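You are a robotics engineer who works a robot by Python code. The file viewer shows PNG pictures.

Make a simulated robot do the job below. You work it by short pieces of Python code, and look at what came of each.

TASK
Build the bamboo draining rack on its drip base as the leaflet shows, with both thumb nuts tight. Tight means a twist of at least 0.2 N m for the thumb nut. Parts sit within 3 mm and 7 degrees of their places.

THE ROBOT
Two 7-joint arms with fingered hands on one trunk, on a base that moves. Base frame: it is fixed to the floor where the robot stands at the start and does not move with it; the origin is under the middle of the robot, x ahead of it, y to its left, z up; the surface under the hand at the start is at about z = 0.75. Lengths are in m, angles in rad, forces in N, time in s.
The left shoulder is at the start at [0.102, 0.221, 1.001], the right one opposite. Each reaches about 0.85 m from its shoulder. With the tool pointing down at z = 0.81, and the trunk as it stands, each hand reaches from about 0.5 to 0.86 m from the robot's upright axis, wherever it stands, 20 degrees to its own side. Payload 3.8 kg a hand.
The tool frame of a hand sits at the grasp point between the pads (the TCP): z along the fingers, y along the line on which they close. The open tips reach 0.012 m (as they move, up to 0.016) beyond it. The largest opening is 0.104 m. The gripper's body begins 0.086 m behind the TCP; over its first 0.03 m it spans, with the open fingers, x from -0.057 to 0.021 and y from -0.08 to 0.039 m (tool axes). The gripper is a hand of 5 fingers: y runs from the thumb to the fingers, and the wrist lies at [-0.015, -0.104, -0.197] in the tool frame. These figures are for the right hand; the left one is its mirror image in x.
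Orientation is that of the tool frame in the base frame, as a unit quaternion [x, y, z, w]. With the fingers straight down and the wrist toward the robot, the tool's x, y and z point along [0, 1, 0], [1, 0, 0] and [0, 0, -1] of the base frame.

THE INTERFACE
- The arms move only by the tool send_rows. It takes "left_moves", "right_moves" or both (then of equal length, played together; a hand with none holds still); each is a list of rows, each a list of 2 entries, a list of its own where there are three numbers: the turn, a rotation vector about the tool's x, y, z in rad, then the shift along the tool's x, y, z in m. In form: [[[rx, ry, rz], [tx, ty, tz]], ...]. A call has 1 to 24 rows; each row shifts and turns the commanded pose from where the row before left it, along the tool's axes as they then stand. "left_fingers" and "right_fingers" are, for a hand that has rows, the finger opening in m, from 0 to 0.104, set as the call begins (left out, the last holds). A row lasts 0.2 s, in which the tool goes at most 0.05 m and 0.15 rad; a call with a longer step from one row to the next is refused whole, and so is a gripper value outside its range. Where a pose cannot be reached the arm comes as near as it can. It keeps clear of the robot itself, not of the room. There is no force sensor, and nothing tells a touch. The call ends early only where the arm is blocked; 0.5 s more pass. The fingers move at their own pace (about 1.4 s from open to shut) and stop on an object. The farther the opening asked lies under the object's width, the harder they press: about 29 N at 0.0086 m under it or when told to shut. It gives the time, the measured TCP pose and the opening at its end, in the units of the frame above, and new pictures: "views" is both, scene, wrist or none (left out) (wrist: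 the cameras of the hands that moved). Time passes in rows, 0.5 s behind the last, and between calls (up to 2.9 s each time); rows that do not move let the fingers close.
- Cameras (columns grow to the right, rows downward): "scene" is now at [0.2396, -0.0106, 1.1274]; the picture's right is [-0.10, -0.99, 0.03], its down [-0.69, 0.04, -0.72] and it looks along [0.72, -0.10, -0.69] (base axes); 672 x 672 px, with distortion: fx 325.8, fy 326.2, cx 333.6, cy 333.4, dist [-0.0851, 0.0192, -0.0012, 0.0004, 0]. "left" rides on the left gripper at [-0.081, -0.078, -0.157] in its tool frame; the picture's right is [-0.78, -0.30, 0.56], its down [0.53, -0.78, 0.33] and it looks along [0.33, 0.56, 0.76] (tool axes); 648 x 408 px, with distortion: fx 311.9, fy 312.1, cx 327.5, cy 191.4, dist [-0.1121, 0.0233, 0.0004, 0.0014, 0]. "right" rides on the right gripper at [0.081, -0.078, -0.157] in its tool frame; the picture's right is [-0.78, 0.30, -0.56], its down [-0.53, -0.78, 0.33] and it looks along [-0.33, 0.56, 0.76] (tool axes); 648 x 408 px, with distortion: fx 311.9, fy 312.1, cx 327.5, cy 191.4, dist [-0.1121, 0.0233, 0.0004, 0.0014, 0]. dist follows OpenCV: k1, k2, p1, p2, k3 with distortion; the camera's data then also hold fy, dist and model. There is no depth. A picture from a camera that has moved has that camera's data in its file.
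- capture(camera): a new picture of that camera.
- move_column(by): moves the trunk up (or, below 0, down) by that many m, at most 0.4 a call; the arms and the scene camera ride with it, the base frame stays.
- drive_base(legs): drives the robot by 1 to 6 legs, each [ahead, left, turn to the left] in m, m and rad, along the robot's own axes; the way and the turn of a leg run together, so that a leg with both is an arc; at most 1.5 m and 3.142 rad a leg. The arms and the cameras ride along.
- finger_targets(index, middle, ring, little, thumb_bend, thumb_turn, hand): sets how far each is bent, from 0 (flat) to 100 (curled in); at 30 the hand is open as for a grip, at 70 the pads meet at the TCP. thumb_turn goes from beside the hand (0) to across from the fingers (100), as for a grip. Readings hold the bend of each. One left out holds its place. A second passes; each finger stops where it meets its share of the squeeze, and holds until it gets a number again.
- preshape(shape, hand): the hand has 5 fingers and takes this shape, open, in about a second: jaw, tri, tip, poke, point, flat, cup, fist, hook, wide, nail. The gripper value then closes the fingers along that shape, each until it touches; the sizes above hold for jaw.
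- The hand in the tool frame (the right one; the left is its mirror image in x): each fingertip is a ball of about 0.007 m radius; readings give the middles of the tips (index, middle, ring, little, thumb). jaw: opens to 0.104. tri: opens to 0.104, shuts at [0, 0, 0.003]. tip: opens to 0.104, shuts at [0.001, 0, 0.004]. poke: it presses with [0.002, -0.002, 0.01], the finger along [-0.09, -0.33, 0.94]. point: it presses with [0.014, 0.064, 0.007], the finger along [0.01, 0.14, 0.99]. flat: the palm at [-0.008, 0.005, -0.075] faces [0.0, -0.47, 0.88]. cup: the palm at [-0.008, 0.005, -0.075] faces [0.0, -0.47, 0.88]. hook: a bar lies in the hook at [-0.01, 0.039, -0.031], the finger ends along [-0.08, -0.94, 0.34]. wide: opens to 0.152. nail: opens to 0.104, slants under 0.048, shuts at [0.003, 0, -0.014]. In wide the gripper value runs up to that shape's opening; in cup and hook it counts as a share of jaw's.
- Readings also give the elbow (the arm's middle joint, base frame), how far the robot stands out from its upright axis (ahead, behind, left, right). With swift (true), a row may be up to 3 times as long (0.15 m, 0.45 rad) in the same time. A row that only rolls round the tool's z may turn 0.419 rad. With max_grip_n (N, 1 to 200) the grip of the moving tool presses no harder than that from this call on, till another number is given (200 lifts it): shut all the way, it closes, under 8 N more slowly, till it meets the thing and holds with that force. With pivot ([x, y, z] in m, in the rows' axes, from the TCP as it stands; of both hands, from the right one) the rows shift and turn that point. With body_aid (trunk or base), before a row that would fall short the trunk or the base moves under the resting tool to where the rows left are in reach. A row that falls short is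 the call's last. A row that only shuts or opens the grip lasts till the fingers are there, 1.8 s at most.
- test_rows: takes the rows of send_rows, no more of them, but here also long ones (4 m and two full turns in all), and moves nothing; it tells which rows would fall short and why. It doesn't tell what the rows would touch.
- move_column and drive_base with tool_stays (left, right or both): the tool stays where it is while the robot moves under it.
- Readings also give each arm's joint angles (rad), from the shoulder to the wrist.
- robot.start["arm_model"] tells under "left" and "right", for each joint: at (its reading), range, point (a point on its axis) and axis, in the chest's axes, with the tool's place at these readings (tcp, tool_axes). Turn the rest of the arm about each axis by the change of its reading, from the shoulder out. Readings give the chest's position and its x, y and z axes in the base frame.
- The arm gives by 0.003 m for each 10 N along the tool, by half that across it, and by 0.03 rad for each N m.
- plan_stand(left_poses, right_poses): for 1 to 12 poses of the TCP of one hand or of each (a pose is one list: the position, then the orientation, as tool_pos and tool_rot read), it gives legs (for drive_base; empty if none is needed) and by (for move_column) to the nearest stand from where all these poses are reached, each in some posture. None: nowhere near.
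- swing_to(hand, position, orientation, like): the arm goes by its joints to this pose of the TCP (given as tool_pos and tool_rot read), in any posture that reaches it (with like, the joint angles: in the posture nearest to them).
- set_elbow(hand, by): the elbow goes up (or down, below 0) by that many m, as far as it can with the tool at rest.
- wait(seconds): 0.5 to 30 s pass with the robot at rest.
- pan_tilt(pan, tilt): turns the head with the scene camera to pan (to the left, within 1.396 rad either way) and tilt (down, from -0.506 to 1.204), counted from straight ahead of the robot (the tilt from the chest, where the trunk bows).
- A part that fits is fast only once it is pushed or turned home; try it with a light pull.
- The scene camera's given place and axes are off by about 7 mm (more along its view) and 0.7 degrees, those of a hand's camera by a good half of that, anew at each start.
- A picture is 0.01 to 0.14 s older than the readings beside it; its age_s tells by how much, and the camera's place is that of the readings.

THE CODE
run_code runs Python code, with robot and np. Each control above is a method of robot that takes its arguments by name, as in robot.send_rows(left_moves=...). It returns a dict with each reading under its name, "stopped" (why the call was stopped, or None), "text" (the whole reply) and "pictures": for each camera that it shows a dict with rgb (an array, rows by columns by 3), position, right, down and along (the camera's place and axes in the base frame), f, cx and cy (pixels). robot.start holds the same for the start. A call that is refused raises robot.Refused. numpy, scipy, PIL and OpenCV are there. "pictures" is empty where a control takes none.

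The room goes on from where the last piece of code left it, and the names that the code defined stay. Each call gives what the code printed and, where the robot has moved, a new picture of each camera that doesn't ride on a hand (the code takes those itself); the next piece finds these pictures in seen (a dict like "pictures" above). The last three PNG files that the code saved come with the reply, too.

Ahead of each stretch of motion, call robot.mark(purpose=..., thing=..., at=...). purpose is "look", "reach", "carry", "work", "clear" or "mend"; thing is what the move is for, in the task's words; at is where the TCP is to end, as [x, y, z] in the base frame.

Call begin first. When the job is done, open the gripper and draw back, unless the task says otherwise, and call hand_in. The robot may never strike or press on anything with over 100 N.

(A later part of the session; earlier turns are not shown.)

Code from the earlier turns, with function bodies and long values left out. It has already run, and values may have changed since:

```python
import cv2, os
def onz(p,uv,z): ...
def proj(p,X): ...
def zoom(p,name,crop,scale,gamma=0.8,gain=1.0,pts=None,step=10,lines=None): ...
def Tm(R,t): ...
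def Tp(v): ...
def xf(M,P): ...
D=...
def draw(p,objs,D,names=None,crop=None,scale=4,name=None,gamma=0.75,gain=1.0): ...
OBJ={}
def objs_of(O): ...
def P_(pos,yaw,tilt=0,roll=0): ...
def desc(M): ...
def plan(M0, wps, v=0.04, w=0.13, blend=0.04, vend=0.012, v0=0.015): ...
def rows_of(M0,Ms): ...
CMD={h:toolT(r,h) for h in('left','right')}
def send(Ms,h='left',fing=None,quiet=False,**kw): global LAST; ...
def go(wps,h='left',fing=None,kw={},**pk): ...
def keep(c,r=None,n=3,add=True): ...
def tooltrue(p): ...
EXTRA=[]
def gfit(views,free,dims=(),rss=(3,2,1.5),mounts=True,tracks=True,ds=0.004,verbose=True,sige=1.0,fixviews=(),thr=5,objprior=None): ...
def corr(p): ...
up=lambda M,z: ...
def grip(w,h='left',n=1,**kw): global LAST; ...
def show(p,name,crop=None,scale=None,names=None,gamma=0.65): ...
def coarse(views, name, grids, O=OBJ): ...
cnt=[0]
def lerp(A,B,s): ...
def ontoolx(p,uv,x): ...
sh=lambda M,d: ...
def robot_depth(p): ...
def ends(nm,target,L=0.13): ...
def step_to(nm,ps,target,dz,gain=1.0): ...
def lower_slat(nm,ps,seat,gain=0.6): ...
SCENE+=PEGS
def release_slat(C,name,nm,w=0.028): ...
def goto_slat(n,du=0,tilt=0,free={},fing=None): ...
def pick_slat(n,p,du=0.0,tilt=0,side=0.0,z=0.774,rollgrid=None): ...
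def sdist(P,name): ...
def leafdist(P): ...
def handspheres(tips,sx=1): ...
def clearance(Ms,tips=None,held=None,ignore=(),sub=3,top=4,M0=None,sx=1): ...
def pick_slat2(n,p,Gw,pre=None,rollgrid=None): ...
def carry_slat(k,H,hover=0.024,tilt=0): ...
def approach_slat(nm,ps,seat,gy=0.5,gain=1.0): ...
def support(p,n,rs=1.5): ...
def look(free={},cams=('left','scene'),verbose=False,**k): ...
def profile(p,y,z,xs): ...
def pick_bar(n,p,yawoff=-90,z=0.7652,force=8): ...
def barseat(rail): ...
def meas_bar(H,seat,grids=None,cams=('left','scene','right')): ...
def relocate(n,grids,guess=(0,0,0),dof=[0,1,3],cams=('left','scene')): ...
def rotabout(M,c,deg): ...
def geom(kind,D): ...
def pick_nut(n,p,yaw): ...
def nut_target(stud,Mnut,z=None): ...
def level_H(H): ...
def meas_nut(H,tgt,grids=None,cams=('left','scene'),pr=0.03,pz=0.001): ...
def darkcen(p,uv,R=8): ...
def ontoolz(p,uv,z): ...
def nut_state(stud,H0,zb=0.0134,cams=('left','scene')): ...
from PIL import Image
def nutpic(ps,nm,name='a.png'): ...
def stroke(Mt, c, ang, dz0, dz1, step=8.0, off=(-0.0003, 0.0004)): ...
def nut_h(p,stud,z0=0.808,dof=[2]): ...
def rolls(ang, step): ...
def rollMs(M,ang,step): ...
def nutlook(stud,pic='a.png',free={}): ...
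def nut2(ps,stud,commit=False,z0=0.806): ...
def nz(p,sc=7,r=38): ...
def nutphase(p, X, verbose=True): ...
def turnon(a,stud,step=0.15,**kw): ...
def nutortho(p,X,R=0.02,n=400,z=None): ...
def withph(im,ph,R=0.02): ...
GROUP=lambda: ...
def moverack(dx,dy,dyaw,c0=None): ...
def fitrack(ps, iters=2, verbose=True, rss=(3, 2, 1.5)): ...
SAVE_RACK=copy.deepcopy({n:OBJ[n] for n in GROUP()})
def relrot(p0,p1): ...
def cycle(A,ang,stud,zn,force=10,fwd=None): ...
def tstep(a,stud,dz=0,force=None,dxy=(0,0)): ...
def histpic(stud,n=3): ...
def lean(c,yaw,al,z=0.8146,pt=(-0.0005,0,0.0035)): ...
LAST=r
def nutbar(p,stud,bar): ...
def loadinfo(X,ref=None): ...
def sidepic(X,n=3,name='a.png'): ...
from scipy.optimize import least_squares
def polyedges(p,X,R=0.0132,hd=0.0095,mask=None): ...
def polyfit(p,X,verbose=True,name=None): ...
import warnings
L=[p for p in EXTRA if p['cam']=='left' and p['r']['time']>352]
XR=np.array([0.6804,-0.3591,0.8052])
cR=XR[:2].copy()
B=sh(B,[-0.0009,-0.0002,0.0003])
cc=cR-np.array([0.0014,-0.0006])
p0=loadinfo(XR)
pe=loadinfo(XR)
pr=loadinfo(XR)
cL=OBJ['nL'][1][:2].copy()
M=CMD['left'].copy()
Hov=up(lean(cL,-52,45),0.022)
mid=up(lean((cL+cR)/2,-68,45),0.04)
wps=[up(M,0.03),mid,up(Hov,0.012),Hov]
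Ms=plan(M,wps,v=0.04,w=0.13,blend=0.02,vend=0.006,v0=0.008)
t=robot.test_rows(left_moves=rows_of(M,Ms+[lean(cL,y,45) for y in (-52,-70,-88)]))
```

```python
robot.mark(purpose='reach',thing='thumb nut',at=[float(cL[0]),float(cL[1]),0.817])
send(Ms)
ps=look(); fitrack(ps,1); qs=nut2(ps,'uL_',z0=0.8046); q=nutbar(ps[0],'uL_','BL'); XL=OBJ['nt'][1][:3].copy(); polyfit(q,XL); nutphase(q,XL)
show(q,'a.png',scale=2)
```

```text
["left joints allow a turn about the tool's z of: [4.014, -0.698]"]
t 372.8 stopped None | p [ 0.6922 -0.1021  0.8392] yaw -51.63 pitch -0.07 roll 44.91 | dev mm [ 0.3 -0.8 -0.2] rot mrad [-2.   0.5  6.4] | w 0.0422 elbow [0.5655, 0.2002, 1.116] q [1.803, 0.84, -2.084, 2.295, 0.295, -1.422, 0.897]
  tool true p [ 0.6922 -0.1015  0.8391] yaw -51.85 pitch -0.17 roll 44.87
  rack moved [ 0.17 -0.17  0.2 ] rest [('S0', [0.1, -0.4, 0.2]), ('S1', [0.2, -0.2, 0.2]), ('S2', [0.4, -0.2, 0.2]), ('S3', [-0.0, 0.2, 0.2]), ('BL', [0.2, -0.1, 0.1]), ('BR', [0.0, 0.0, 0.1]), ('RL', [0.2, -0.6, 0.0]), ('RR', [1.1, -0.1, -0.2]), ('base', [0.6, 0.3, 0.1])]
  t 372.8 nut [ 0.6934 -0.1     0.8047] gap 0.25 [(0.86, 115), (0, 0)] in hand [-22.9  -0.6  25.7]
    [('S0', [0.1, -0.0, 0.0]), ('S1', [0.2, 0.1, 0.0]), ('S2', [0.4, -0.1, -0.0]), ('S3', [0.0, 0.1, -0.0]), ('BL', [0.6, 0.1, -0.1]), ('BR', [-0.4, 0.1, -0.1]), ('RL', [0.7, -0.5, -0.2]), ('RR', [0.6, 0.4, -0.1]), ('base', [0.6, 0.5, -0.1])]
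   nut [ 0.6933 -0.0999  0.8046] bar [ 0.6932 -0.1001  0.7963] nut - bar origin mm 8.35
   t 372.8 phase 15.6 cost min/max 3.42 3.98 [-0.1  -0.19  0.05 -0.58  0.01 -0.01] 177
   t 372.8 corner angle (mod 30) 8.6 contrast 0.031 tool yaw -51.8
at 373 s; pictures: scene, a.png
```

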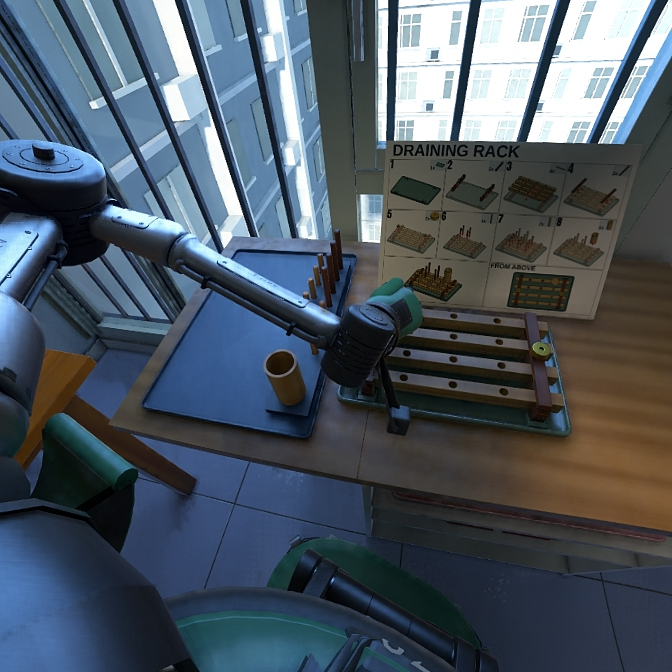

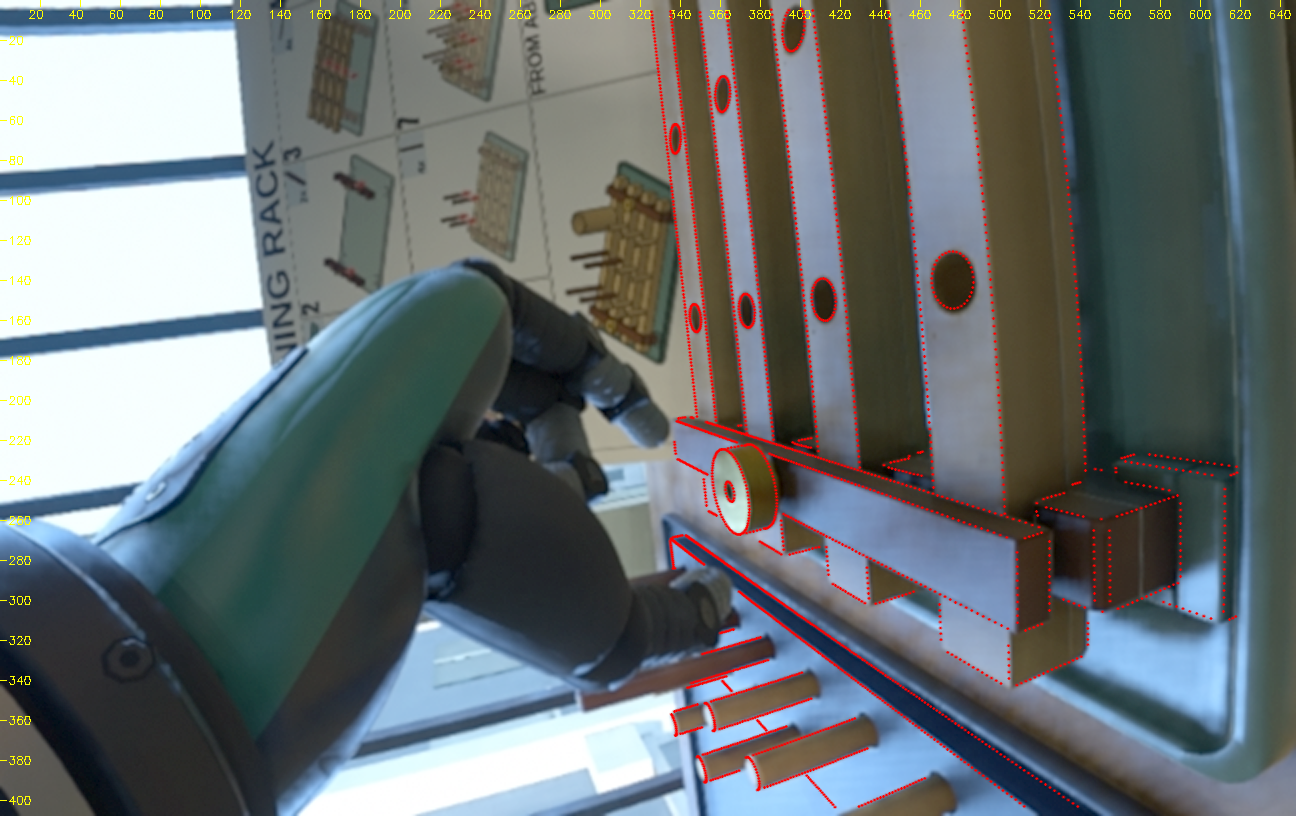

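```python
cL=XL[:2].copy()
Gw=sh(lean(cL,-52,45,z=0.8146),[0.0006,0.0005,0]); G=corr(ps[0])(Gw); G=sh(G,[0,0,-0.0006])
go(G,v=0.008,vend=0.003,v0=0.004)
p0=loadinfo(XL); polyfit(p0[0],XL)
Mt=tooltrue(p0[0]); e=np.clip((Gw-Mt)[:3,3],-0.0015,0.0015); print('err',e)
B=sh(CMD['left'],e*0.7); cc=cL-((Mt-CMD['left'])[:2,3])
robot.mark(purpose='work',thing='thumb nut',at=[float(v) for v in B[:3,3]])
send([B,B,B,B,B]+[up(rotabout(B,cc,-a),0.0007*a/34) for a in (5,12,20,28,34)],fing=0.0,max_grip_n=30,quiet=True)
pe=loadinfo(XL); polyfit(pe[0],XL)
sidepic(XL,2)
```

```text
["left joints allow a turn about the tool's z of: [4.014, -0.873]"]
t 374.0 stopped None | p [ 0.6934 -0.1026  0.8186] yaw -52.09 pitch 0.04 roll 44.79 | dev mm [ 1.3 -2.1  1.4] rot mrad [-6.5  3.1  1.5] | w 0.0422 elbow [0.5686, 0.1979, 1.1067] q [1.754, 0.824, -2.105, 2.258, 0.237, -1.403, 0.92]
  tool true p [ 0.6927 -0.1015  0.8171] yaw -52.24 pitch -0.15 roll 44.82
  tips tool [[-0.1, 28.2, 3.9], [0.3, -29.4, 3.4]] w 0.0422
  tips about nut: r [29.1 28.6] az [-49.9 125.5] z [-0.2  0.3] | true-cmd mm [ 0.6 -1.  -0.1] mrad(world) [-8.8  0.6 -1. ] q [1.754, 0.824, -2.105, 2.258, 0.237, -1.403, 0.92]
   t 374.0 phase 17.9 cost min/max 2.75 3.19 [-0.11 -0.22  0.01 -0.49  0.04  0.01] 174
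err [-0.0004  0.0008  0.0003]
["left joints allow a turn about the tool's z of: [4.014, -3.491]"]
  tool true p [ 0.693  -0.0994  0.8197] yaw -85.74 pitch 0.08 roll 45.11
  tips tool [[-0.6, 12.7, 3.1], [1.3, -6.9, 2.7]] w 0.0099
  tips about nut: r [12.2  7.9] az [-78.9  75.6] z [2.5 4.2] | true-cmd mm [ 1.6 -0.2  1.6] mrad(world) [-2.6  0.6  7.7] q [1.82, 1.199, -2.194, 2.316, 0.079, -0.668, 0.459]
   t 377.8 phase 19.9 cost min/max 4.12 4.30 [-0.04 -0.37 -0.35  0.88 -0.44  0.04] 87
at 378 s; pictures: scene, a.png
```

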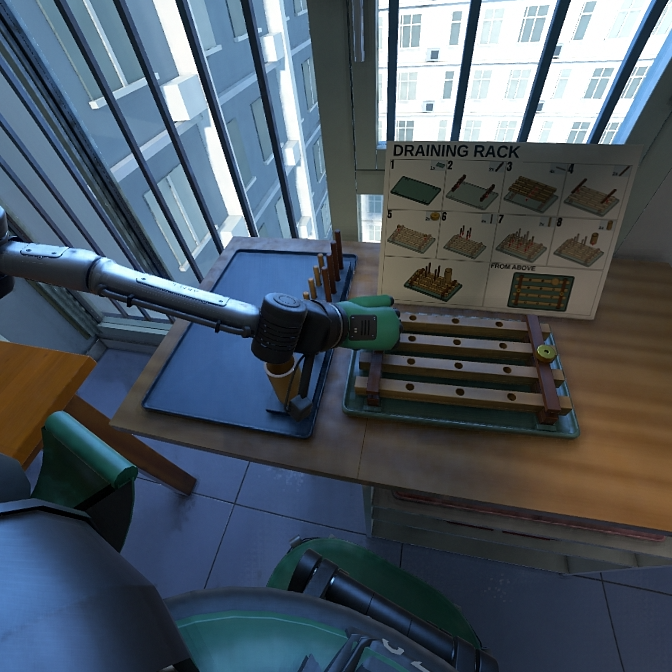

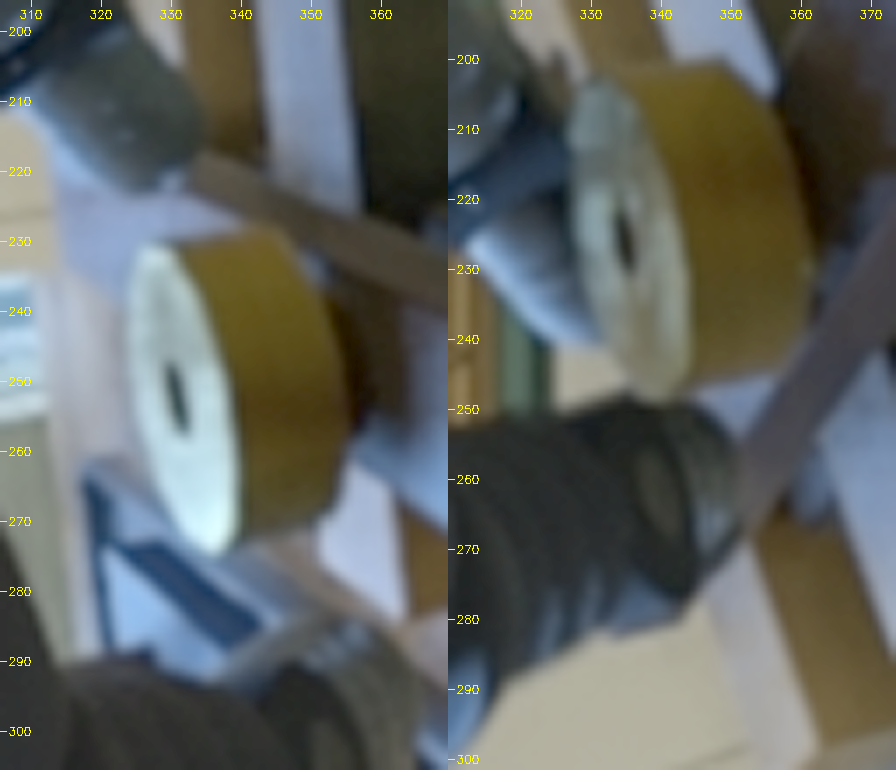

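```python
def findrack(ps,guess=None):
    # coarse rigid search on the scene picture, then the fine fit
    if guess is not None: moverack(*guess)
    fitrack(ps,3,rss=(5,4,3,2,1.5))
ps=[keep(c_,add=False) for c_ in ('scene','right','left')]; EXTRA.extend(ps)
p=ps[0]
print('right nut from scene',onz(p,[545.5,352.5],0.8191) if True else None, OBJ['nR'][1][:3])
zoom(p,'b.png',(330,290,600,450),4.5,gamma=0.6)
```

```text
right nut from scene [ 0.6762 -0.3651  0.8191] [ 0.6821 -0.3596  0.8045]
at 378 s; pictures: b.png
```

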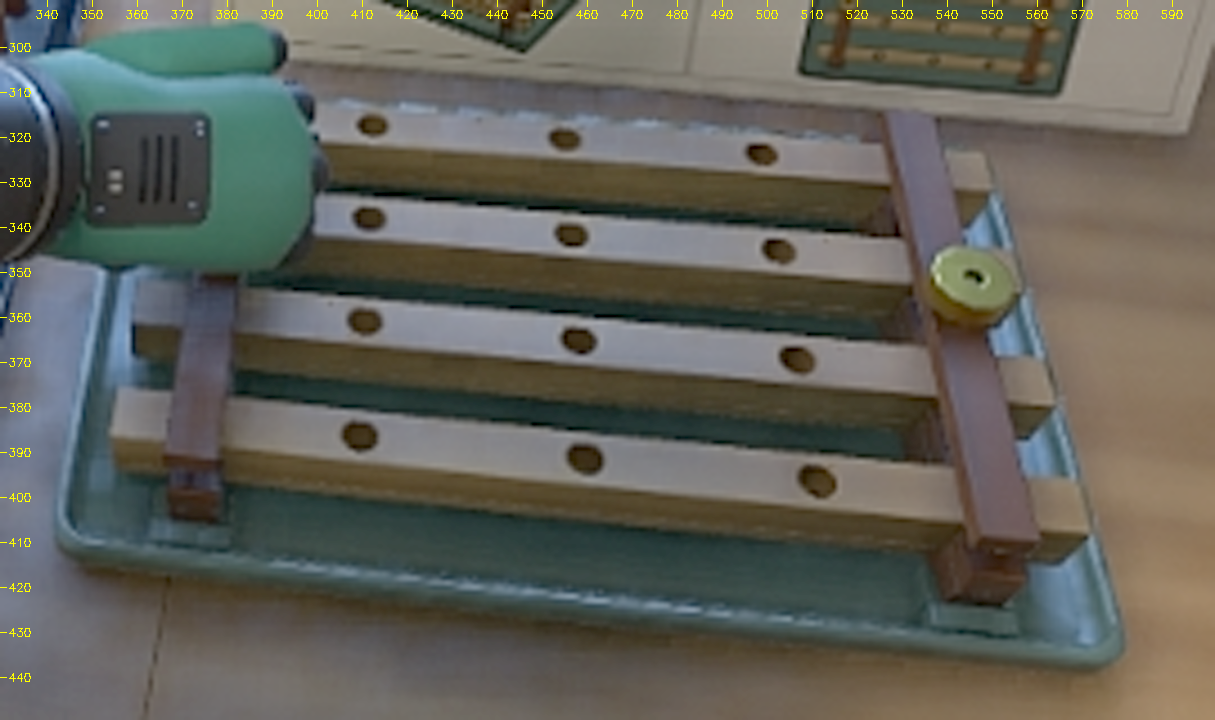

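```python
def holeW(s,u,z=0.7962):
    v=OBJ[s][1]; return np.array([v[0]+u*np.cos(v[3]),v[1]+u*np.sin(v[3]),z])
px={'S3':[(372,124),(565,138),(762,154)],'S2':[(369,217),(571,234),(778,251)],'S1':[(365,321),(578,340),(797,359)],'S0':[(360,436),(585,459),(817,481)]}
A_=[];B_=[]
for s_,l in px.items():
    for u,(a,b_) in zip((0.075,0,-0.075),l):
        A_.append(holeW(s_,u)[:2]); B_.append(np.array(onz(p,[330+(a+0.5)/4.5-0.5,290+(b_+0.5)/4.5-0.5],0.7962))[:2])
A_=np.array(A_);B_=np.array(B_); a0,b0=A_.mean(0),B_.mean(0); Hh=(A_-a0).T@(B_-b0); ang=np.arctan2(Hh[0,1]-Hh[1,0],Hh[0,0]+Hh[1,1]); print(b0-a0,np.degrees(ang))
moverack(*(b0-a0),ang,a0)
fitrack(ps,2)
print({n:np.round(np.r_[OBJ[n][1][:3],np.degrees(OBJ[n][1][3])],4).tolist() for n in ('base','nL','nR','S0','S3')},SAVE_RACK['base'])
q=nutbar(ps[2],'uL_','BL'); XL=OBJ['nt'][1][:3].copy(); polyfit(q,XL)
Mt=tooltrue(q); W=xf(Mt,np.array(LAST['left_fingertips'])[[0,4]])-(XL+[0,0,0.0099]); print(np.round(W*1000,1))
show(q,'a.png',scale=2); show(ps[0],'b.png',crop=(320,280,600,460),scale=4.5)
```

```text
[-0.0111 -0.0062] 2.971293891840251
  rack moved [-0.43  0.25  0.08] rest [('S0', [-0.3, 0.4, 0.0]), ('S1', [-0.1, -0.1, 0.0]), ('S2', [0.1, -0.1, -0.0]), ('S3', [-0.2, 0.1, -0.0]), ('BL', [0.4, 0.2, -0.2]), ('BR', [-0.1, 0.2, 0.0]), ('RL', [0.8, 0.0, 0.0]), ('RR', [0.3, 0.4, -0.1]), ('base', [0.1, 1.2, 0.3])]
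{'base': [0.6755, -0.2361, 0.7602, 0.7176], 'nL': [0.6749, -0.106, 0.8045, 3.089], 'nR': [0.6775, -0.3657, 0.8045, 3.2724], 'S0': [0.6042, -0.2366, 0.7719, 90.6367], 'S3': [0.7483, -0.2347, 0.772, 90.8673]} ['base', array([ 0.6838, -0.2346,  0.7602, -0.0227,  0.    ,  0.    ])]
   nut [ 0.6749 -0.1059  0.8046] bar [ 0.6747 -0.1056  0.7966] nut - bar origin mm 8.06
   t 377.8 phase 15.5 cost min/max 3.81 4.43 [-0.07  0.43  0.12 -0.38  0.04  0.32] 161
[[19.2 -4.9  1.2]
 [19.  14.7  2.8]]
at 378 s; pictures: a.png, b.png
```

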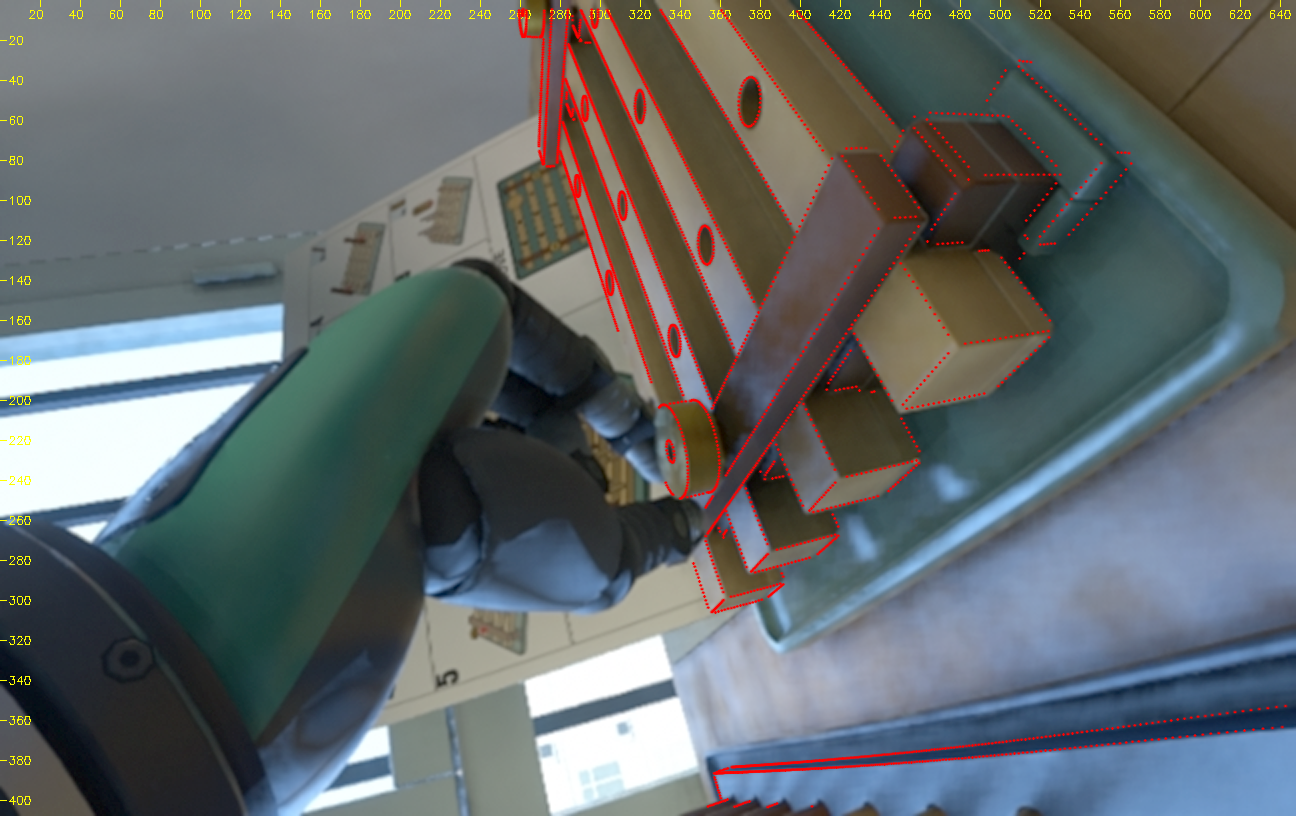

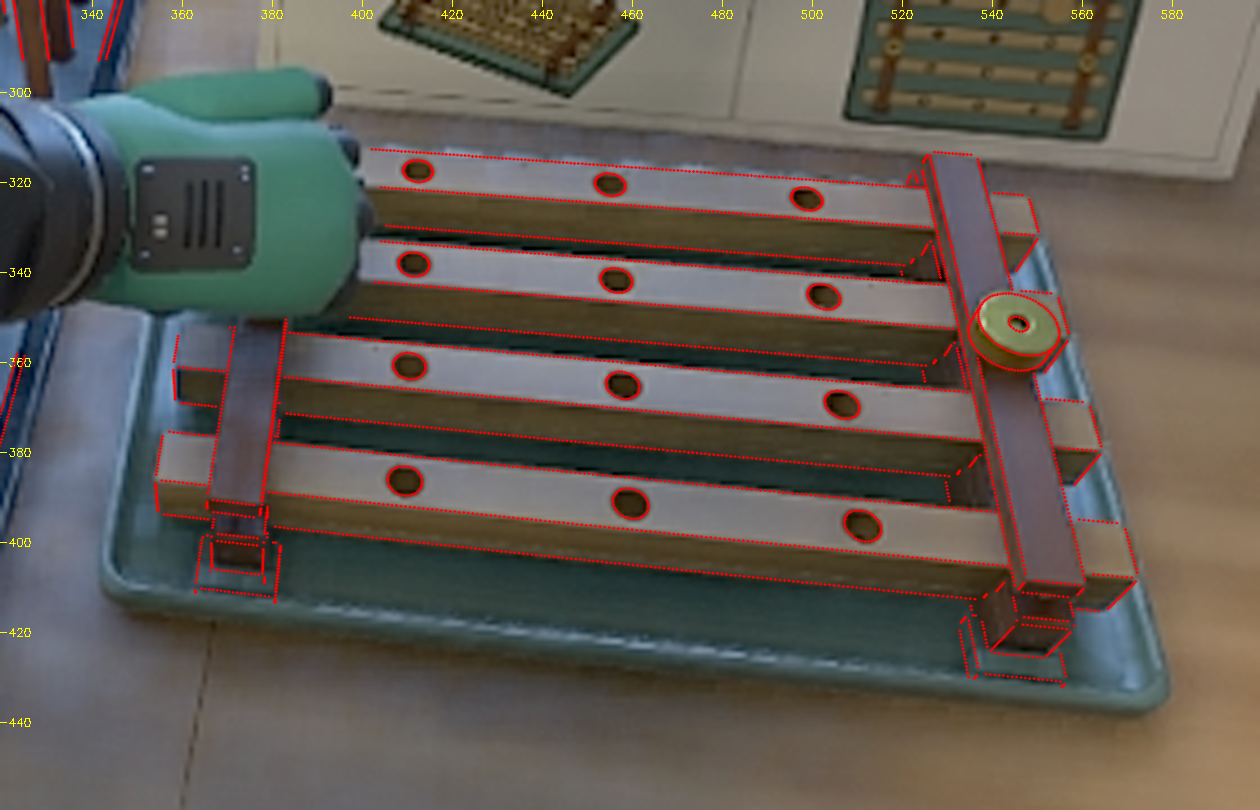

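```python
cL=XL[:2].copy(); OBJ['nL'][1][:2]=cL
Gw=sh(lean(cL,-52,45,z=0.8146),[-0.0002,-0.0002,0]); G=sh(Gw,[-0.0006,0.0009,-0.0003])
M=CMD['left'].copy()
Ms=[M,M]+plan(M,[G],v=0.02,w=0.13,vend=0.004,v0=0.006)
o=clearance(Ms[2:],tips=[[-0.0001,0.0282,0.0039],[0.0091,-0.0033,-0.0474],[0.0251,-0.0069,-0.0563],[0.0356,-0.0074,-0.0616],[0.0003,-0.0294,0.0034]],M0=M,top=5)
o=clearance([lean(cL,y,45) for y in (-52,-70,-86)],top=1,ignore=[n for n in SCENE if n!='cup'])
robot.mark(purpose='mend',thing='thumb nut',at=[float(v) for v in G[:3,3]])
send(Ms,fing=0.042)
ps=look(); fitrack(ps,1); q=nutbar(ps[0],'uL_','BL'); XL=OBJ['nt'][1][:3].copy(); polyfit(q,XL)
p0=loadinfo(XL)
```

```text
clearance mm [(6.8, 'nL', 'f0', 1.0), (8.2, 'BL', 'f0', 1.0), (11.2, 'S2', 'f0', 1.0), (12.0, 'S1', 'th', 1.0), (17.3, 'uL_', 'f0', 1.0)]
  clearance mm [(59.2, 'cup', 'th', 1.0)]
["left joints allow a turn about the tool's z of: [4.189, -0.698]"]
t 380.9 stopped None | p [ 0.6732 -0.1075  0.8169] yaw -51.85 pitch -0.33 roll 44.82 | dev mm [ 0.8 -1.  -0.2] rot mrad [-6.5 -1.   2.5] | w 0.0414 elbow [0.5644, 0.1988, 1.0834] q [1.623, 0.829, -2.0, 2.292, 0.185, -1.485, 0.883]
  tool true p [ 0.673  -0.1067  0.8163] yaw -52.10 pitch -0.45 roll 44.77
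  rack moved [-0.12 -0.19 -0.03] rest [('S0', [-0.2, -0.2, -0.0]), ('S1', [-0.1, -0.2, -0.1]), ('S2', [0.1, -0.3, -0.0]), ('S3', [-0.3, -0.1, -0.0]), ('BL', [0.2, -0.4, -0.3]), ('BR', [-0.4, -0.0, -0.1]), ('RL', [0.4, -0.4, -0.0]), ('RR', [0.6, -0.4, -0.3]), ('base', [-0.2, 1.4, 0.5])]
   nut [ 0.6748 -0.1058  0.8047] bar [ 0.6747 -0.1063  0.7963] nut - bar origin mm 8.46
   t 380.9 phase 18.9 cost min/max 2.81 3.31 [-0.15 -0.11  0.04 -0.48  0.09  0.01] 176
  tool true p [ 0.6729 -0.1069  0.8163] yaw -52.08 pitch -0.43 roll 44.77
  tips tool [[0.3, 28.0, 4.3], [-0.1, -29.3, 3.0]] w 0.0414
  tips about nut: r [27.7 29.6] az [-49.9 128.2] z [-0.9 -0.7] | true-cmd mm [ 0.5 -0.4 -0.8] mrad(world) [-8.4 -1.5 -1.4] q [1.623, 0.829, -2.0, 2.292, 0.185, -1.485, 0.883]
at 381 s; pictures: scene
```

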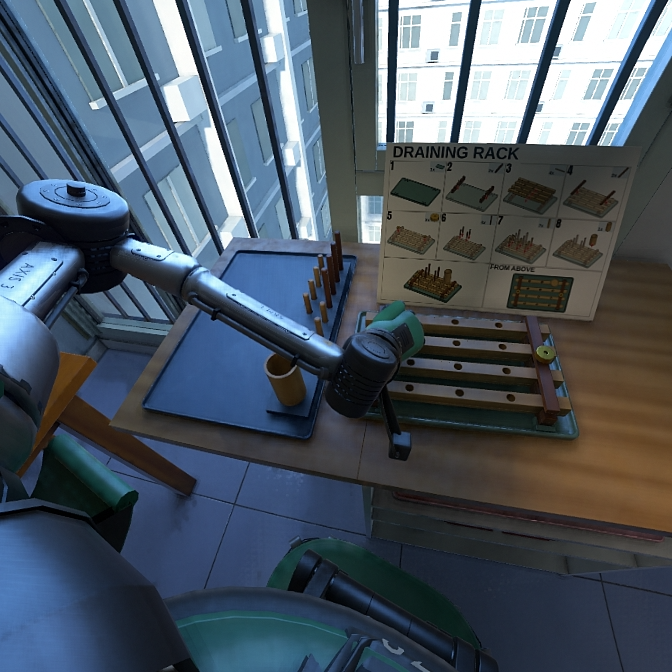

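```python
cL=XL[:2].copy(); Mt=tooltrue(p0[0])
B=sh(CMD['left'],[-0.0007+0.0005,-0.0005-0.0006,0.0004]); cc=cL-((Mt-CMD['left'])[:2,3])
robot.mark(purpose='work',thing='thumb nut',at=[float(v) for v in B[:3,3]])
send([B,B,B,B]+[sh(rotabout(B,cc,-a),np.array([-0.0008,-0.0003,0])*a/20) for a in (5,12.5,20)],fing=0.0,max_grip_n=30,quiet=True)
pe=loadinfo(XL); q=nutbar(pe[0],'uL_','BL'); polyfit(q,OBJ['nt'][1][:3])
sidepic(XL,2)
```

```text
["left joints allow a turn about the tool's z of: [4.189, -2.793]"]
  tool true p [ 0.6711 -0.1063  0.8173] yaw -71.54 pitch -0.01 roll 45.03
  tips tool [[0.1, 16.9, 3.4], [-3.5, -14.9, 1.6]] w 0.0175
  tips about nut: r [16.2 16.5] az [-75.8 126.2] z [ 0.4 -0.9] | true-cmd mm [ 0.3  0.8 -0.2] mrad(world) [ 0.  -0.6  8. ] q [1.686, 1.045, -2.091, 2.368, 0.056, -1.086, 0.665]
   nut [ 0.6748 -0.1061  0.8048] bar [ 0.6746 -0.1063  0.7965] nut - bar origin mm 8.30
   t 382.8 phase 18.3 cost min/max 4.22 4.54 [-0.05 -0.11 -0.02 -0.65 -0.03 -0.49] 158
at 383 s; pictures: scene, a.png
```

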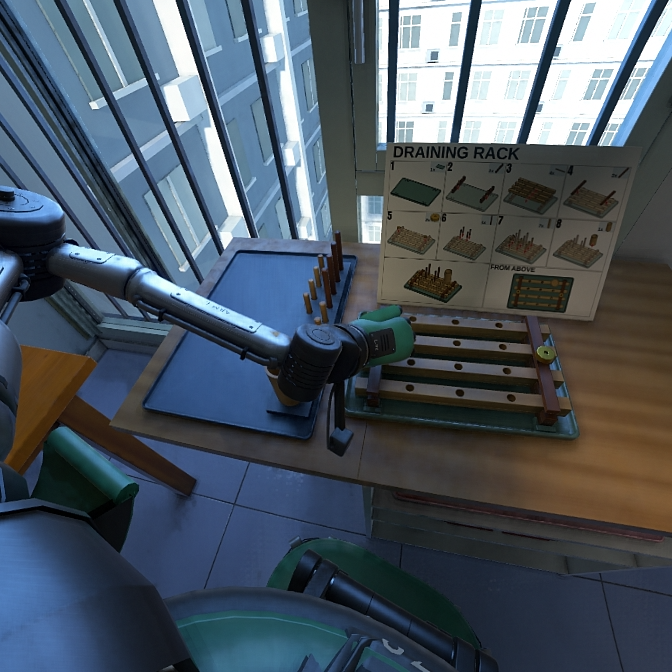

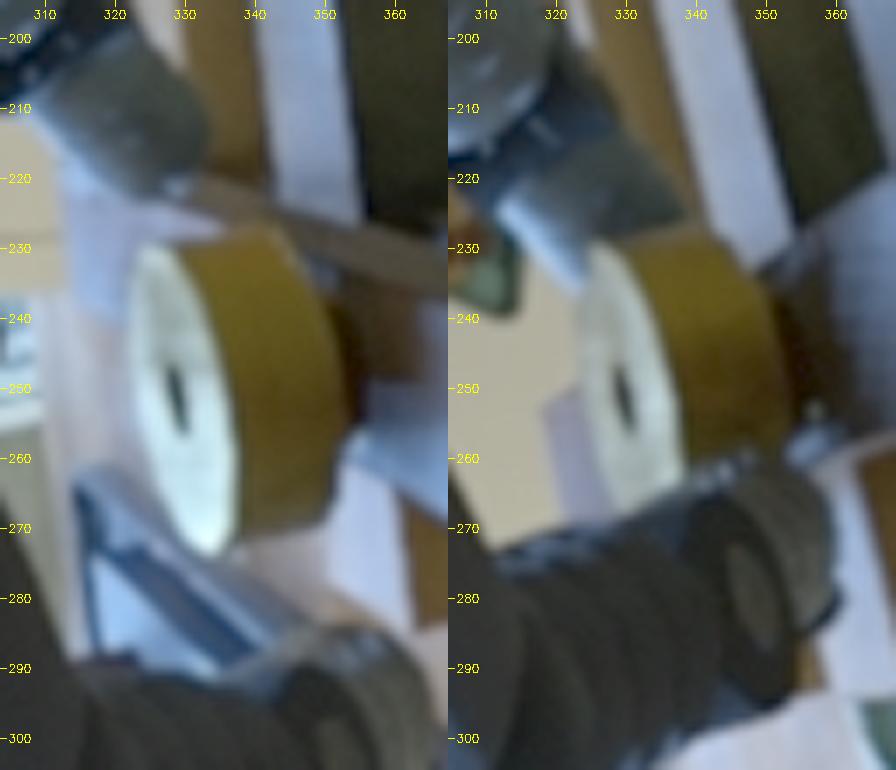

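```python
B2=CMD['left'].copy(); t_=np.array([np.cos(np.radians(12)),np.sin(np.radians(12)),0]); cc=cL-((tooltrue(pe[0])-B2)[:2,3])
send([sh(rotabout(B2,cc,-a),t_*0.0022*a/12) for a in (6,12)],quiet=True)
pe=loadinfo(XL); q=nutbar(pe[0],'uL_','BL'); polyfit(q,OBJ['nt'][1][:3])
robot.mark(purpose='clear',thing='thumb nut',at=[float(v) for v in CMD['left'][:3,3]])
grip(0.042,n=1)
pr=loadinfo(XL); relrot(pe[0],pr[0]); fitrack(pr,1); q=nutbar(pr[0],'uL_','BL'); polyfit(q,OBJ['nt'][1][:3])
sidepic(XL,3)
```

```text
["left joints allow a turn about the tool's z of: [4.189, -3.316]"]
  tool true p [ 0.6718 -0.1052  0.8183] yaw -83.54 pitch 0.07 roll 44.94
  tips tool [[-0.3, 18.6, 4.1], [-5.1, -15.8, 2.4]] w 0.0174
  tips about nut: r [17.6 17.5] az [-84.4 112.6] z [ 0.5 -1.6] | true-cmd mm [-1.2  0.6  0.8] mrad(world) [1.1 1.1 8. ] q [1.766, 1.166, -2.166, 2.37, 0.042, -0.796, 0.518]
   nut [ 0.6748 -0.1061  0.8047] bar [ 0.6745 -0.1063  0.7967] nut - bar origin mm 8.01
   t 383.7 phase 17.7 cost min/max 3.11 3.38 [-0.12  0.25  0.02 -0.49  0.13 -0.01] 134
t 385.4 stopped None | p [ 0.6739 -0.1072  0.8185] yaw -83.87 pitch -0.19 roll 45.11 | dev mm [ 1.  -1.4  1. ] rot mrad [-3.1 -2.2  2.3] | w 0.0414 elbow [0.5083, 0.281, 1.1054] q [1.763, 1.171, -2.166, 2.365, 0.03, -0.777, 0.522]
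[[-0.0006, 0.029, 0.0037], [0.0091, -0.0039, -0.0473], [0.0248, -0.0068, -0.0568], [0.0374, -0.0089, -0.0627], [-0.0002, -0.0294, 0.0031]]
  tool true p [ 0.6731 -0.1063  0.8178] yaw -84.00 pitch -0.37 roll 44.93
  tips tool [[-0.6, 29.0, 3.7], [-0.2, -29.4, 3.1]] w 0.0414
  tips about nut: r [29.3 29.1] az [-83.1  95.4] z [0.4 0.7] | true-cmd mm [ 0.2 -0.5  0.3] mrad(world) [-6.6  0.5  0. ] q [1.763, 1.171, -2.166, 2.365, 0.03, -0.777, 0.522]
  spring-back mrad [-7.7 -0.6 -8. ] shift mm [ 1.37 -1.11 -0.44]
  rack moved [-0.2  -0.16  0.02] rest [('S0', [-0.4, 0.2, 0.1]), ('S1', [-0.1, -0.3, 0.1]), ('S2', [-0.1, -0.2, 0.1]), ('S3', [-0.2, -0.2, -0.1]), ('BL', [0.2, -0.3, -0.2]), ('BR', [-0.5, 0.1, 0.0]), ('RL', [1.0, -0.1, -0.1]), ('RR', [0.3, 0.2, -0.1]), ('base', [0.9, 0.8, 0.0])]
   nut [ 0.6746 -0.1062  0.8047] bar [ 0.6743 -0.1063  0.7965] nut - bar origin mm 8.15
   t 385.4 phase 20.3 cost min/max 4.71 5.04 [ 0.02  0.03 -0.1  -0.56 -0.27 -0.16] 160
at 385 s; pictures: scene, a.png
```

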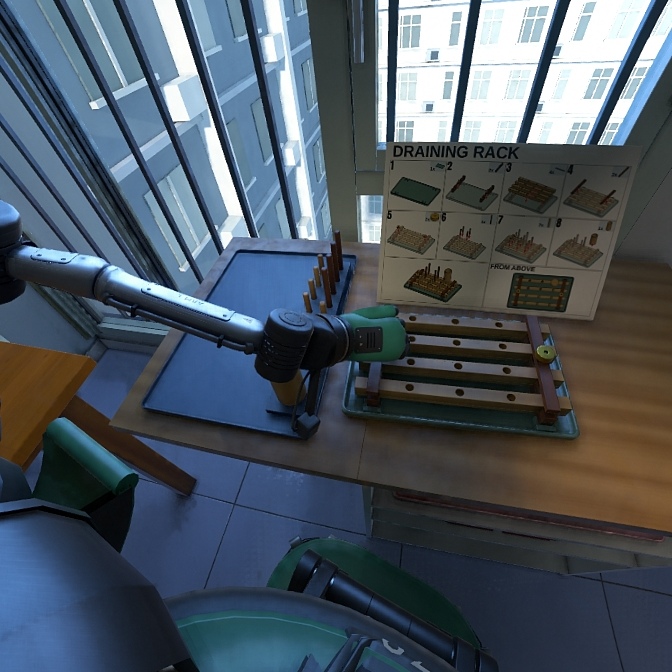

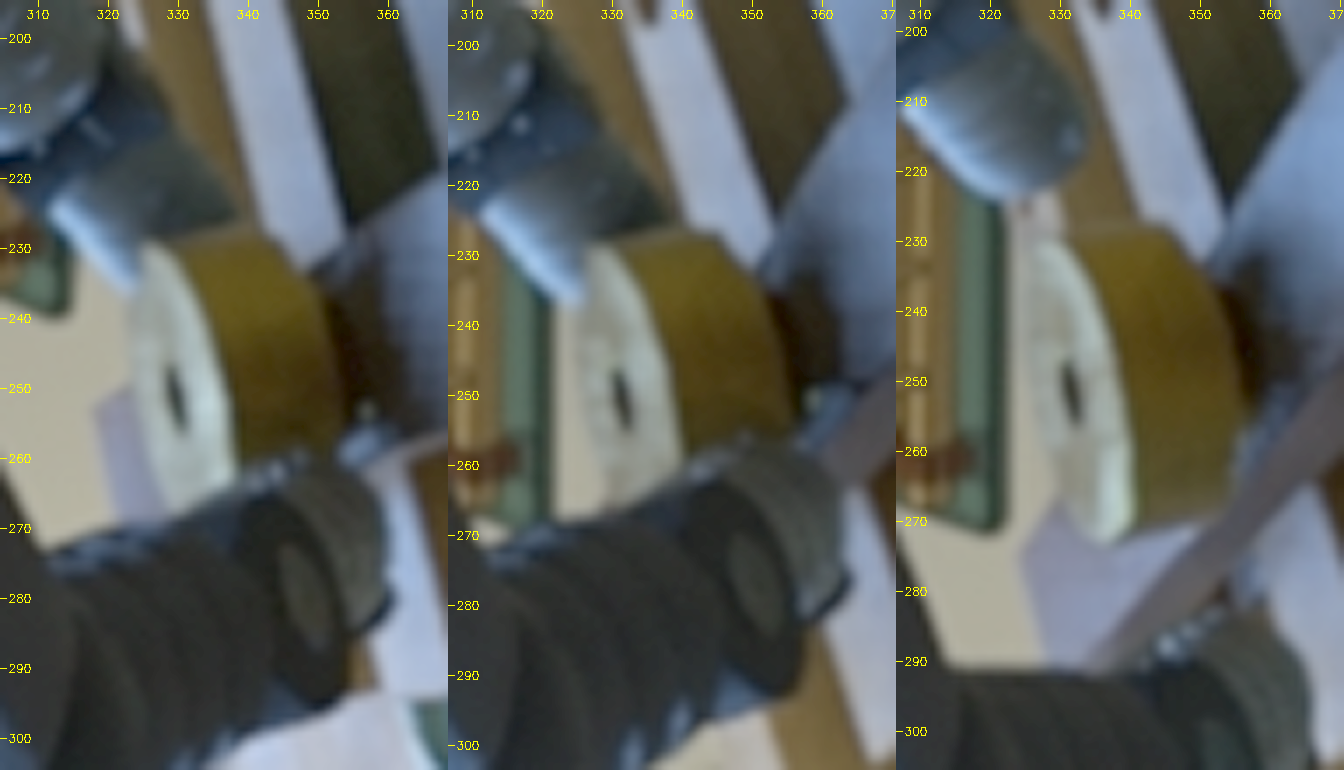

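```python
_geom5=geom
D['PL']=0.110; D['PS']=0.0615
def geom(kind,D):
    if kind in('PL','PS'):
        L=D[kind]; r=D['pR']; ch=0.0009
        return [('C',(0,0,L-ch),r),('C',(0,0,ch),r),('S',(0,0,0.002),(0,0,L-0.002),r)],[],[((0,0),r,ch,L-ch)]
    return _geom5(kind,D)
for n in ['q1','q2','q3','q4']+['p%d'%i for i in range(1,8)]:
    k='PL' if n[0]=='q' else 'PS'; top=0.7665+D['pL' if n[0]=='q' else 'pS']; v=np.r_[OBJ[n][1],np.zeros(6-len(OBJ[n][1]))]; v[2]=top+0.0003-D[k]; OBJ[n]=[k,v]
def pegtop(n): return xf(Tp(OBJ[n][1]),np.array([0,0,D[OBJ[n][0]]]))
print(OBJ['q1'],OBJ['p1'])
OBJ['nL'][1][:3]=[0.6747,-0.1061,0.8046]
M=CMD['left'].copy(); t=pegtop('q1')
Hov=P_((t[0],t[1],t[2]+0.022),-90)
wps=[up(M,0.035),sh(lerp(M,Hov,0.55),[-0.01,-0.01,0.05]),up(Hov,0.012),Hov]
Ms=plan(M,wps,v=0.04,w=0.14,blend=0.025,vend=0.006,v0=0.008); print(len(Ms))
o=clearance(Ms,M0=M,top=6)
t_=robot.test_rows(left_moves=rows_of(M,Ms)); print(t_['text'].split('\n')[0])
```

```text
['PL', array([0.7916, 0.007 , 0.7552, 0.    , 0.    , 0.    ])] ['PS', array([0.6717, 0.0089, 0.7552, 0.    , 0.    , 0.    ])]
10
  clearance mm [(8.2, 'nL', 'f0', 0.0), (13.9, 'S2', 'f0', 0.0), (14.3, 'BL', 'f0', 0.0), (15.4, 'S1', 'th', 0.0), (18.4, 'uL_', 'f0', 0.0), (23.1, 'q1', 'f0', 1.0)]
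every row is in reach
at 385 s; pictures: scene
```

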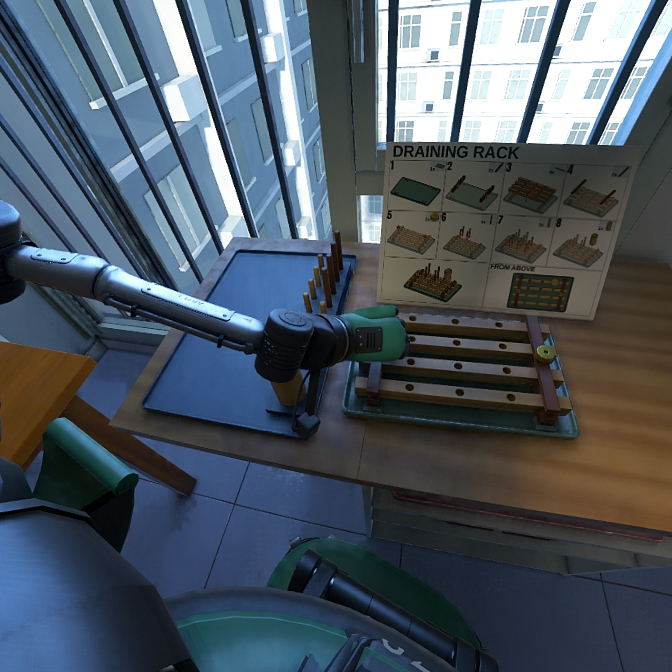

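```python
robot.mark(purpose='reach',thing='long peg',at=[float(t[0]),float(t[1]),0.853])
send(Ms)
ps=look({'q1':[0,1,2,4,5]},objprior=[0.001,0.001,0.001,0.02,0.02,0.02])
print(pegtop('q1'))
show(ps[0],'a.png',scale=2)
```

```text
["left joints allow a turn about the tool's z of: [1.92, -3.84]"]
t 387.9 stopped None | p [0.7901 0.0075 0.8882] yaw -89.54 pitch -0.23 roll 0.23 | dev mm [-1.5  0.5  1. ] rot mrad [-4. -4.  8.] | w 0.0416 elbow [0.5205, 0.2709, 1.1422] q [1.953, 1.121, -1.953, 1.447, 2.29, -1.07, -1.18]
  tool true p [0.7905 0.0074 0.8887] yaw -89.89 pitch -0.28 roll 0.09
   q1 [0.7917 0.0068 0.7545] [ 0.   -0.15 -0.05] support [(0.87, 152), (0.91, 152)]
[0.7914 0.0069 0.8645]
at 388 s; pictures: scene, a.png
```

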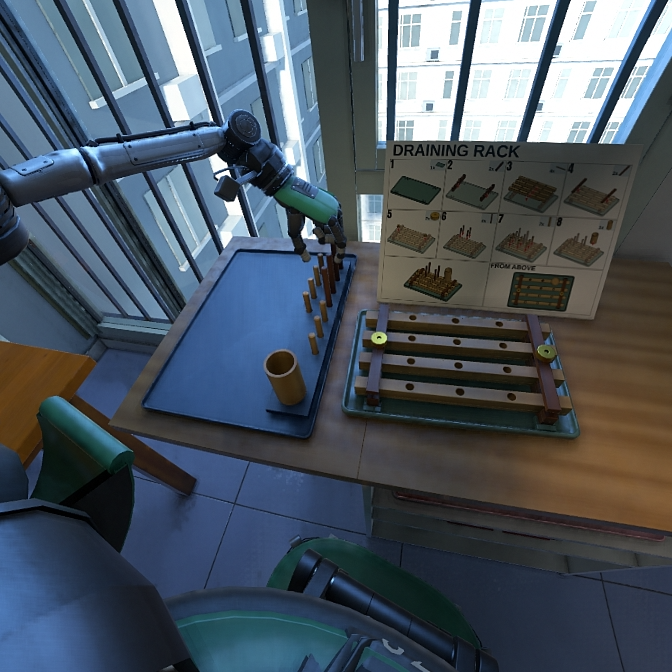

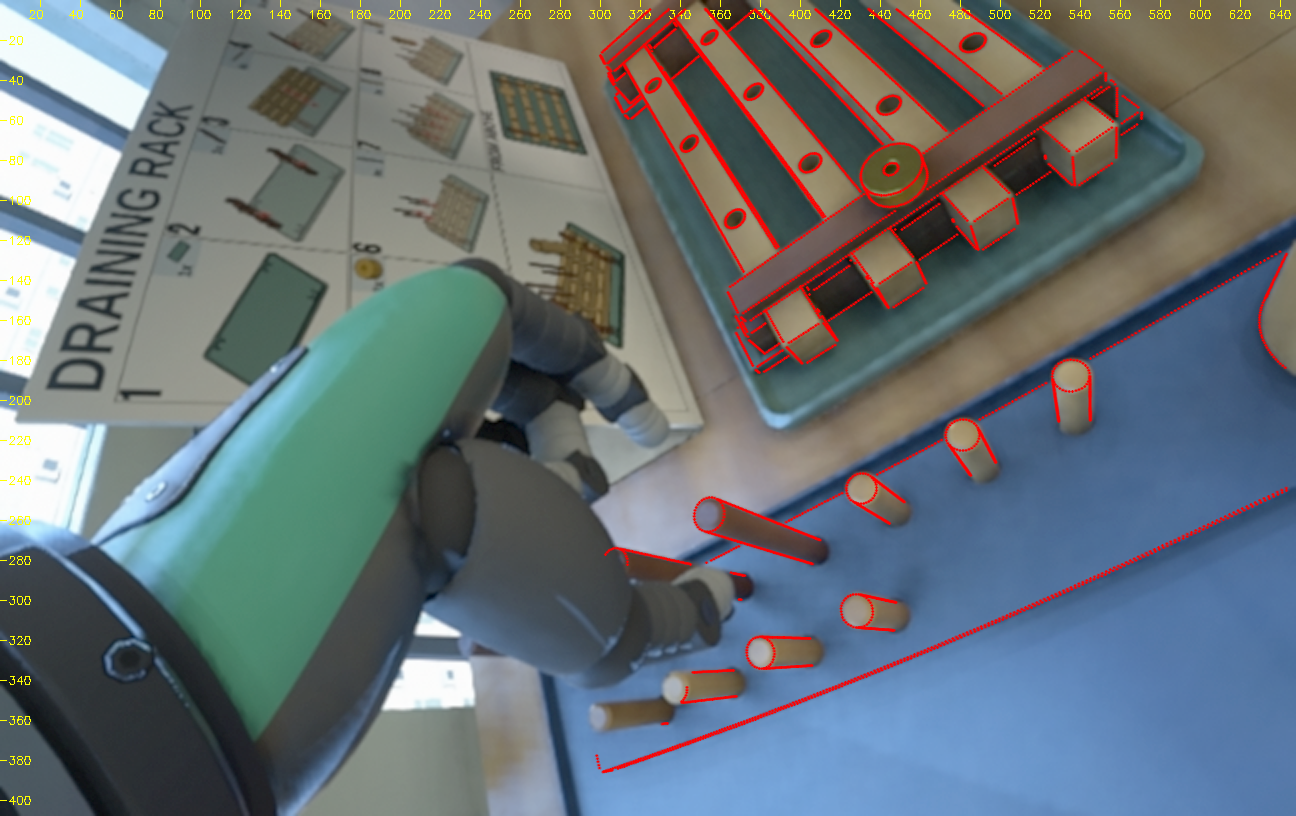

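```python
def pegmeas(kind,H,cams=('left','scene'),dof=[0,1,2,4,5],prior=(0.003,0.003,0.002,0.03,0.04,0.04),grids=None,free={},rss=(3,2,1.5)):
    cnt[0]+=1; nm='h%d'%cnt[0]; ps=[keep(c_,add=False) for c_ in cams]; EXTRA.extend(ps)
    for p in ps: p['objs']=list(SCENE)
    gfit(ps,{},mounts=False,tracks=False,ds=0.002,thr=3,verbose=False)
    W=tooltrue(ps[0])@H; z=W[:3,2]; OBJ[nm]=[kind,np.array([*W[:3,3],0,np.arctan2(z[0],z[2]),-np.arcsin(z[1])])]
    for p in ps: p['objs']=SCENE+[nm]
    if grids: coarse(ps,nm,grids)
    fr={nm:dof}; fr.update(free)
    gfit(ps,fr,mounts=False,tracks=False,ds=0.0015,thr=3,verbose=False,rss=rss,objprior=list(prior))
    Mt=tooltrue(ps[0]); H=np.linalg.inv(Mt)@Tp(OBJ[nm][1]); L=D[kind] if kind in D else D['cH']
    print('  tool',desc(Mt),'| in hand bottom',np.round(H[:3,3]*1000,1),'top',np.round(xf(H,np.array([0,0,L]))*1000,1),'| world bottom',np.round(OBJ[nm][1][:3],4),'tilt',np.round(np.degrees(OBJ[nm][1][4:]),2),[support(p,nm) for p in ps])
    return nm,ps,H
def pick_peg(n,p,yaw,depth=0.015,force=9,fing=0.03):
    t=pegtop(n); kind=OBJ[n][0]; Gw=P_((t[0],t[1],t[2]-depth+0.0035),yaw); Gw=Gw@Tm(np.eye(3),[0,0.0006,0]); G=sh(corr(p)(Gw),[0,0,-0.0007])
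    go(G,fing=fing,v=0.016,vend=0.004,v0=0.007,kw=dict(quiet=True)); grip(0.0,max_grip_n=force); SCENE.remove(n)
    return pegmeas(kind,np.linalg.inv(Gw)@Tp(OBJ[n][1]),prior=(0.001,0.001,0.001,0.03,0.02,0.02))
def pegpic(ps,nm,name='a.png',extra=None):
    ims=[]; L=D[OBJ[nm][0]] if OBJ[nm][0] in D else D['cH']
    for p in ps:
        uv=proj(p,xf(Tp(OBJ[nm][1]),np.array([[0,0,-0.012],[0,0,L]]))); c_=uv.mean(0); r=max(np.abs(uv-c_).max()+16,30); x0,y0=int(c_[0]-r),int(c_[1]-r)
        if x0<0 or y0<0 or x0+2*r>p['rgb'].shape[1] or y0+2*r>p['rgb'].shape[0]: continue
        im=draw(p,objs_of({k:OBJ[k] for k in p['objs']}),D,crop=(x0,y0,x0+int(2*r),y0+int(2*r)),scale=640/int(2*r),gamma=0.6); ims.append(cv2.resize(im,(640,640)))
    Image.fromarray(np.hstack(ims)).save(name)
print(np.round(Tp([0,0,0,0,0.1,0.2])[:3,2],3))
nm,ps,H=pick_peg('q1',ps[0],-90)
pegpic(ps,nm)
```

```text
[ 0.098 -0.199  0.975]
["left joints allow a turn about the tool's z of: [1.92, -3.84]"]
t 390.7 stopped None | p [0.7932 0.0059 0.8514] yaw -90.00 pitch 0.23 roll 0.00 | dev mm [0.7 0.  0.6] rot mrad [-0.9 -1.6  1.9] | w 0.0047 elbow [0.5264, 0.2591, 1.1307] q [1.868, 1.084, -1.965, 1.401, 2.309, -1.009, -1.248]
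[[-0.0012, 0.0085, 0.0039], [0.0088, -0.0032, -0.0507], [0.0252, -0.0068, -0.0605], [0.0351, -0.0088, -0.0659], [0.0002, -0.0116, 0.0038]]
  tool p [0.7921 0.0065 0.8516] yaw -90.37 pitch 0.33 roll 0.05 | in hand bottom [-0.8 -0.8 97.4] top [ -1.4  -0.8 -12.6] | world bottom [0.7914 0.0078 0.7542] tilt [-0.38  0.31] [(0.83, 114), (0.86, 104)]
at 391 s; pictures: scene, a.png
```

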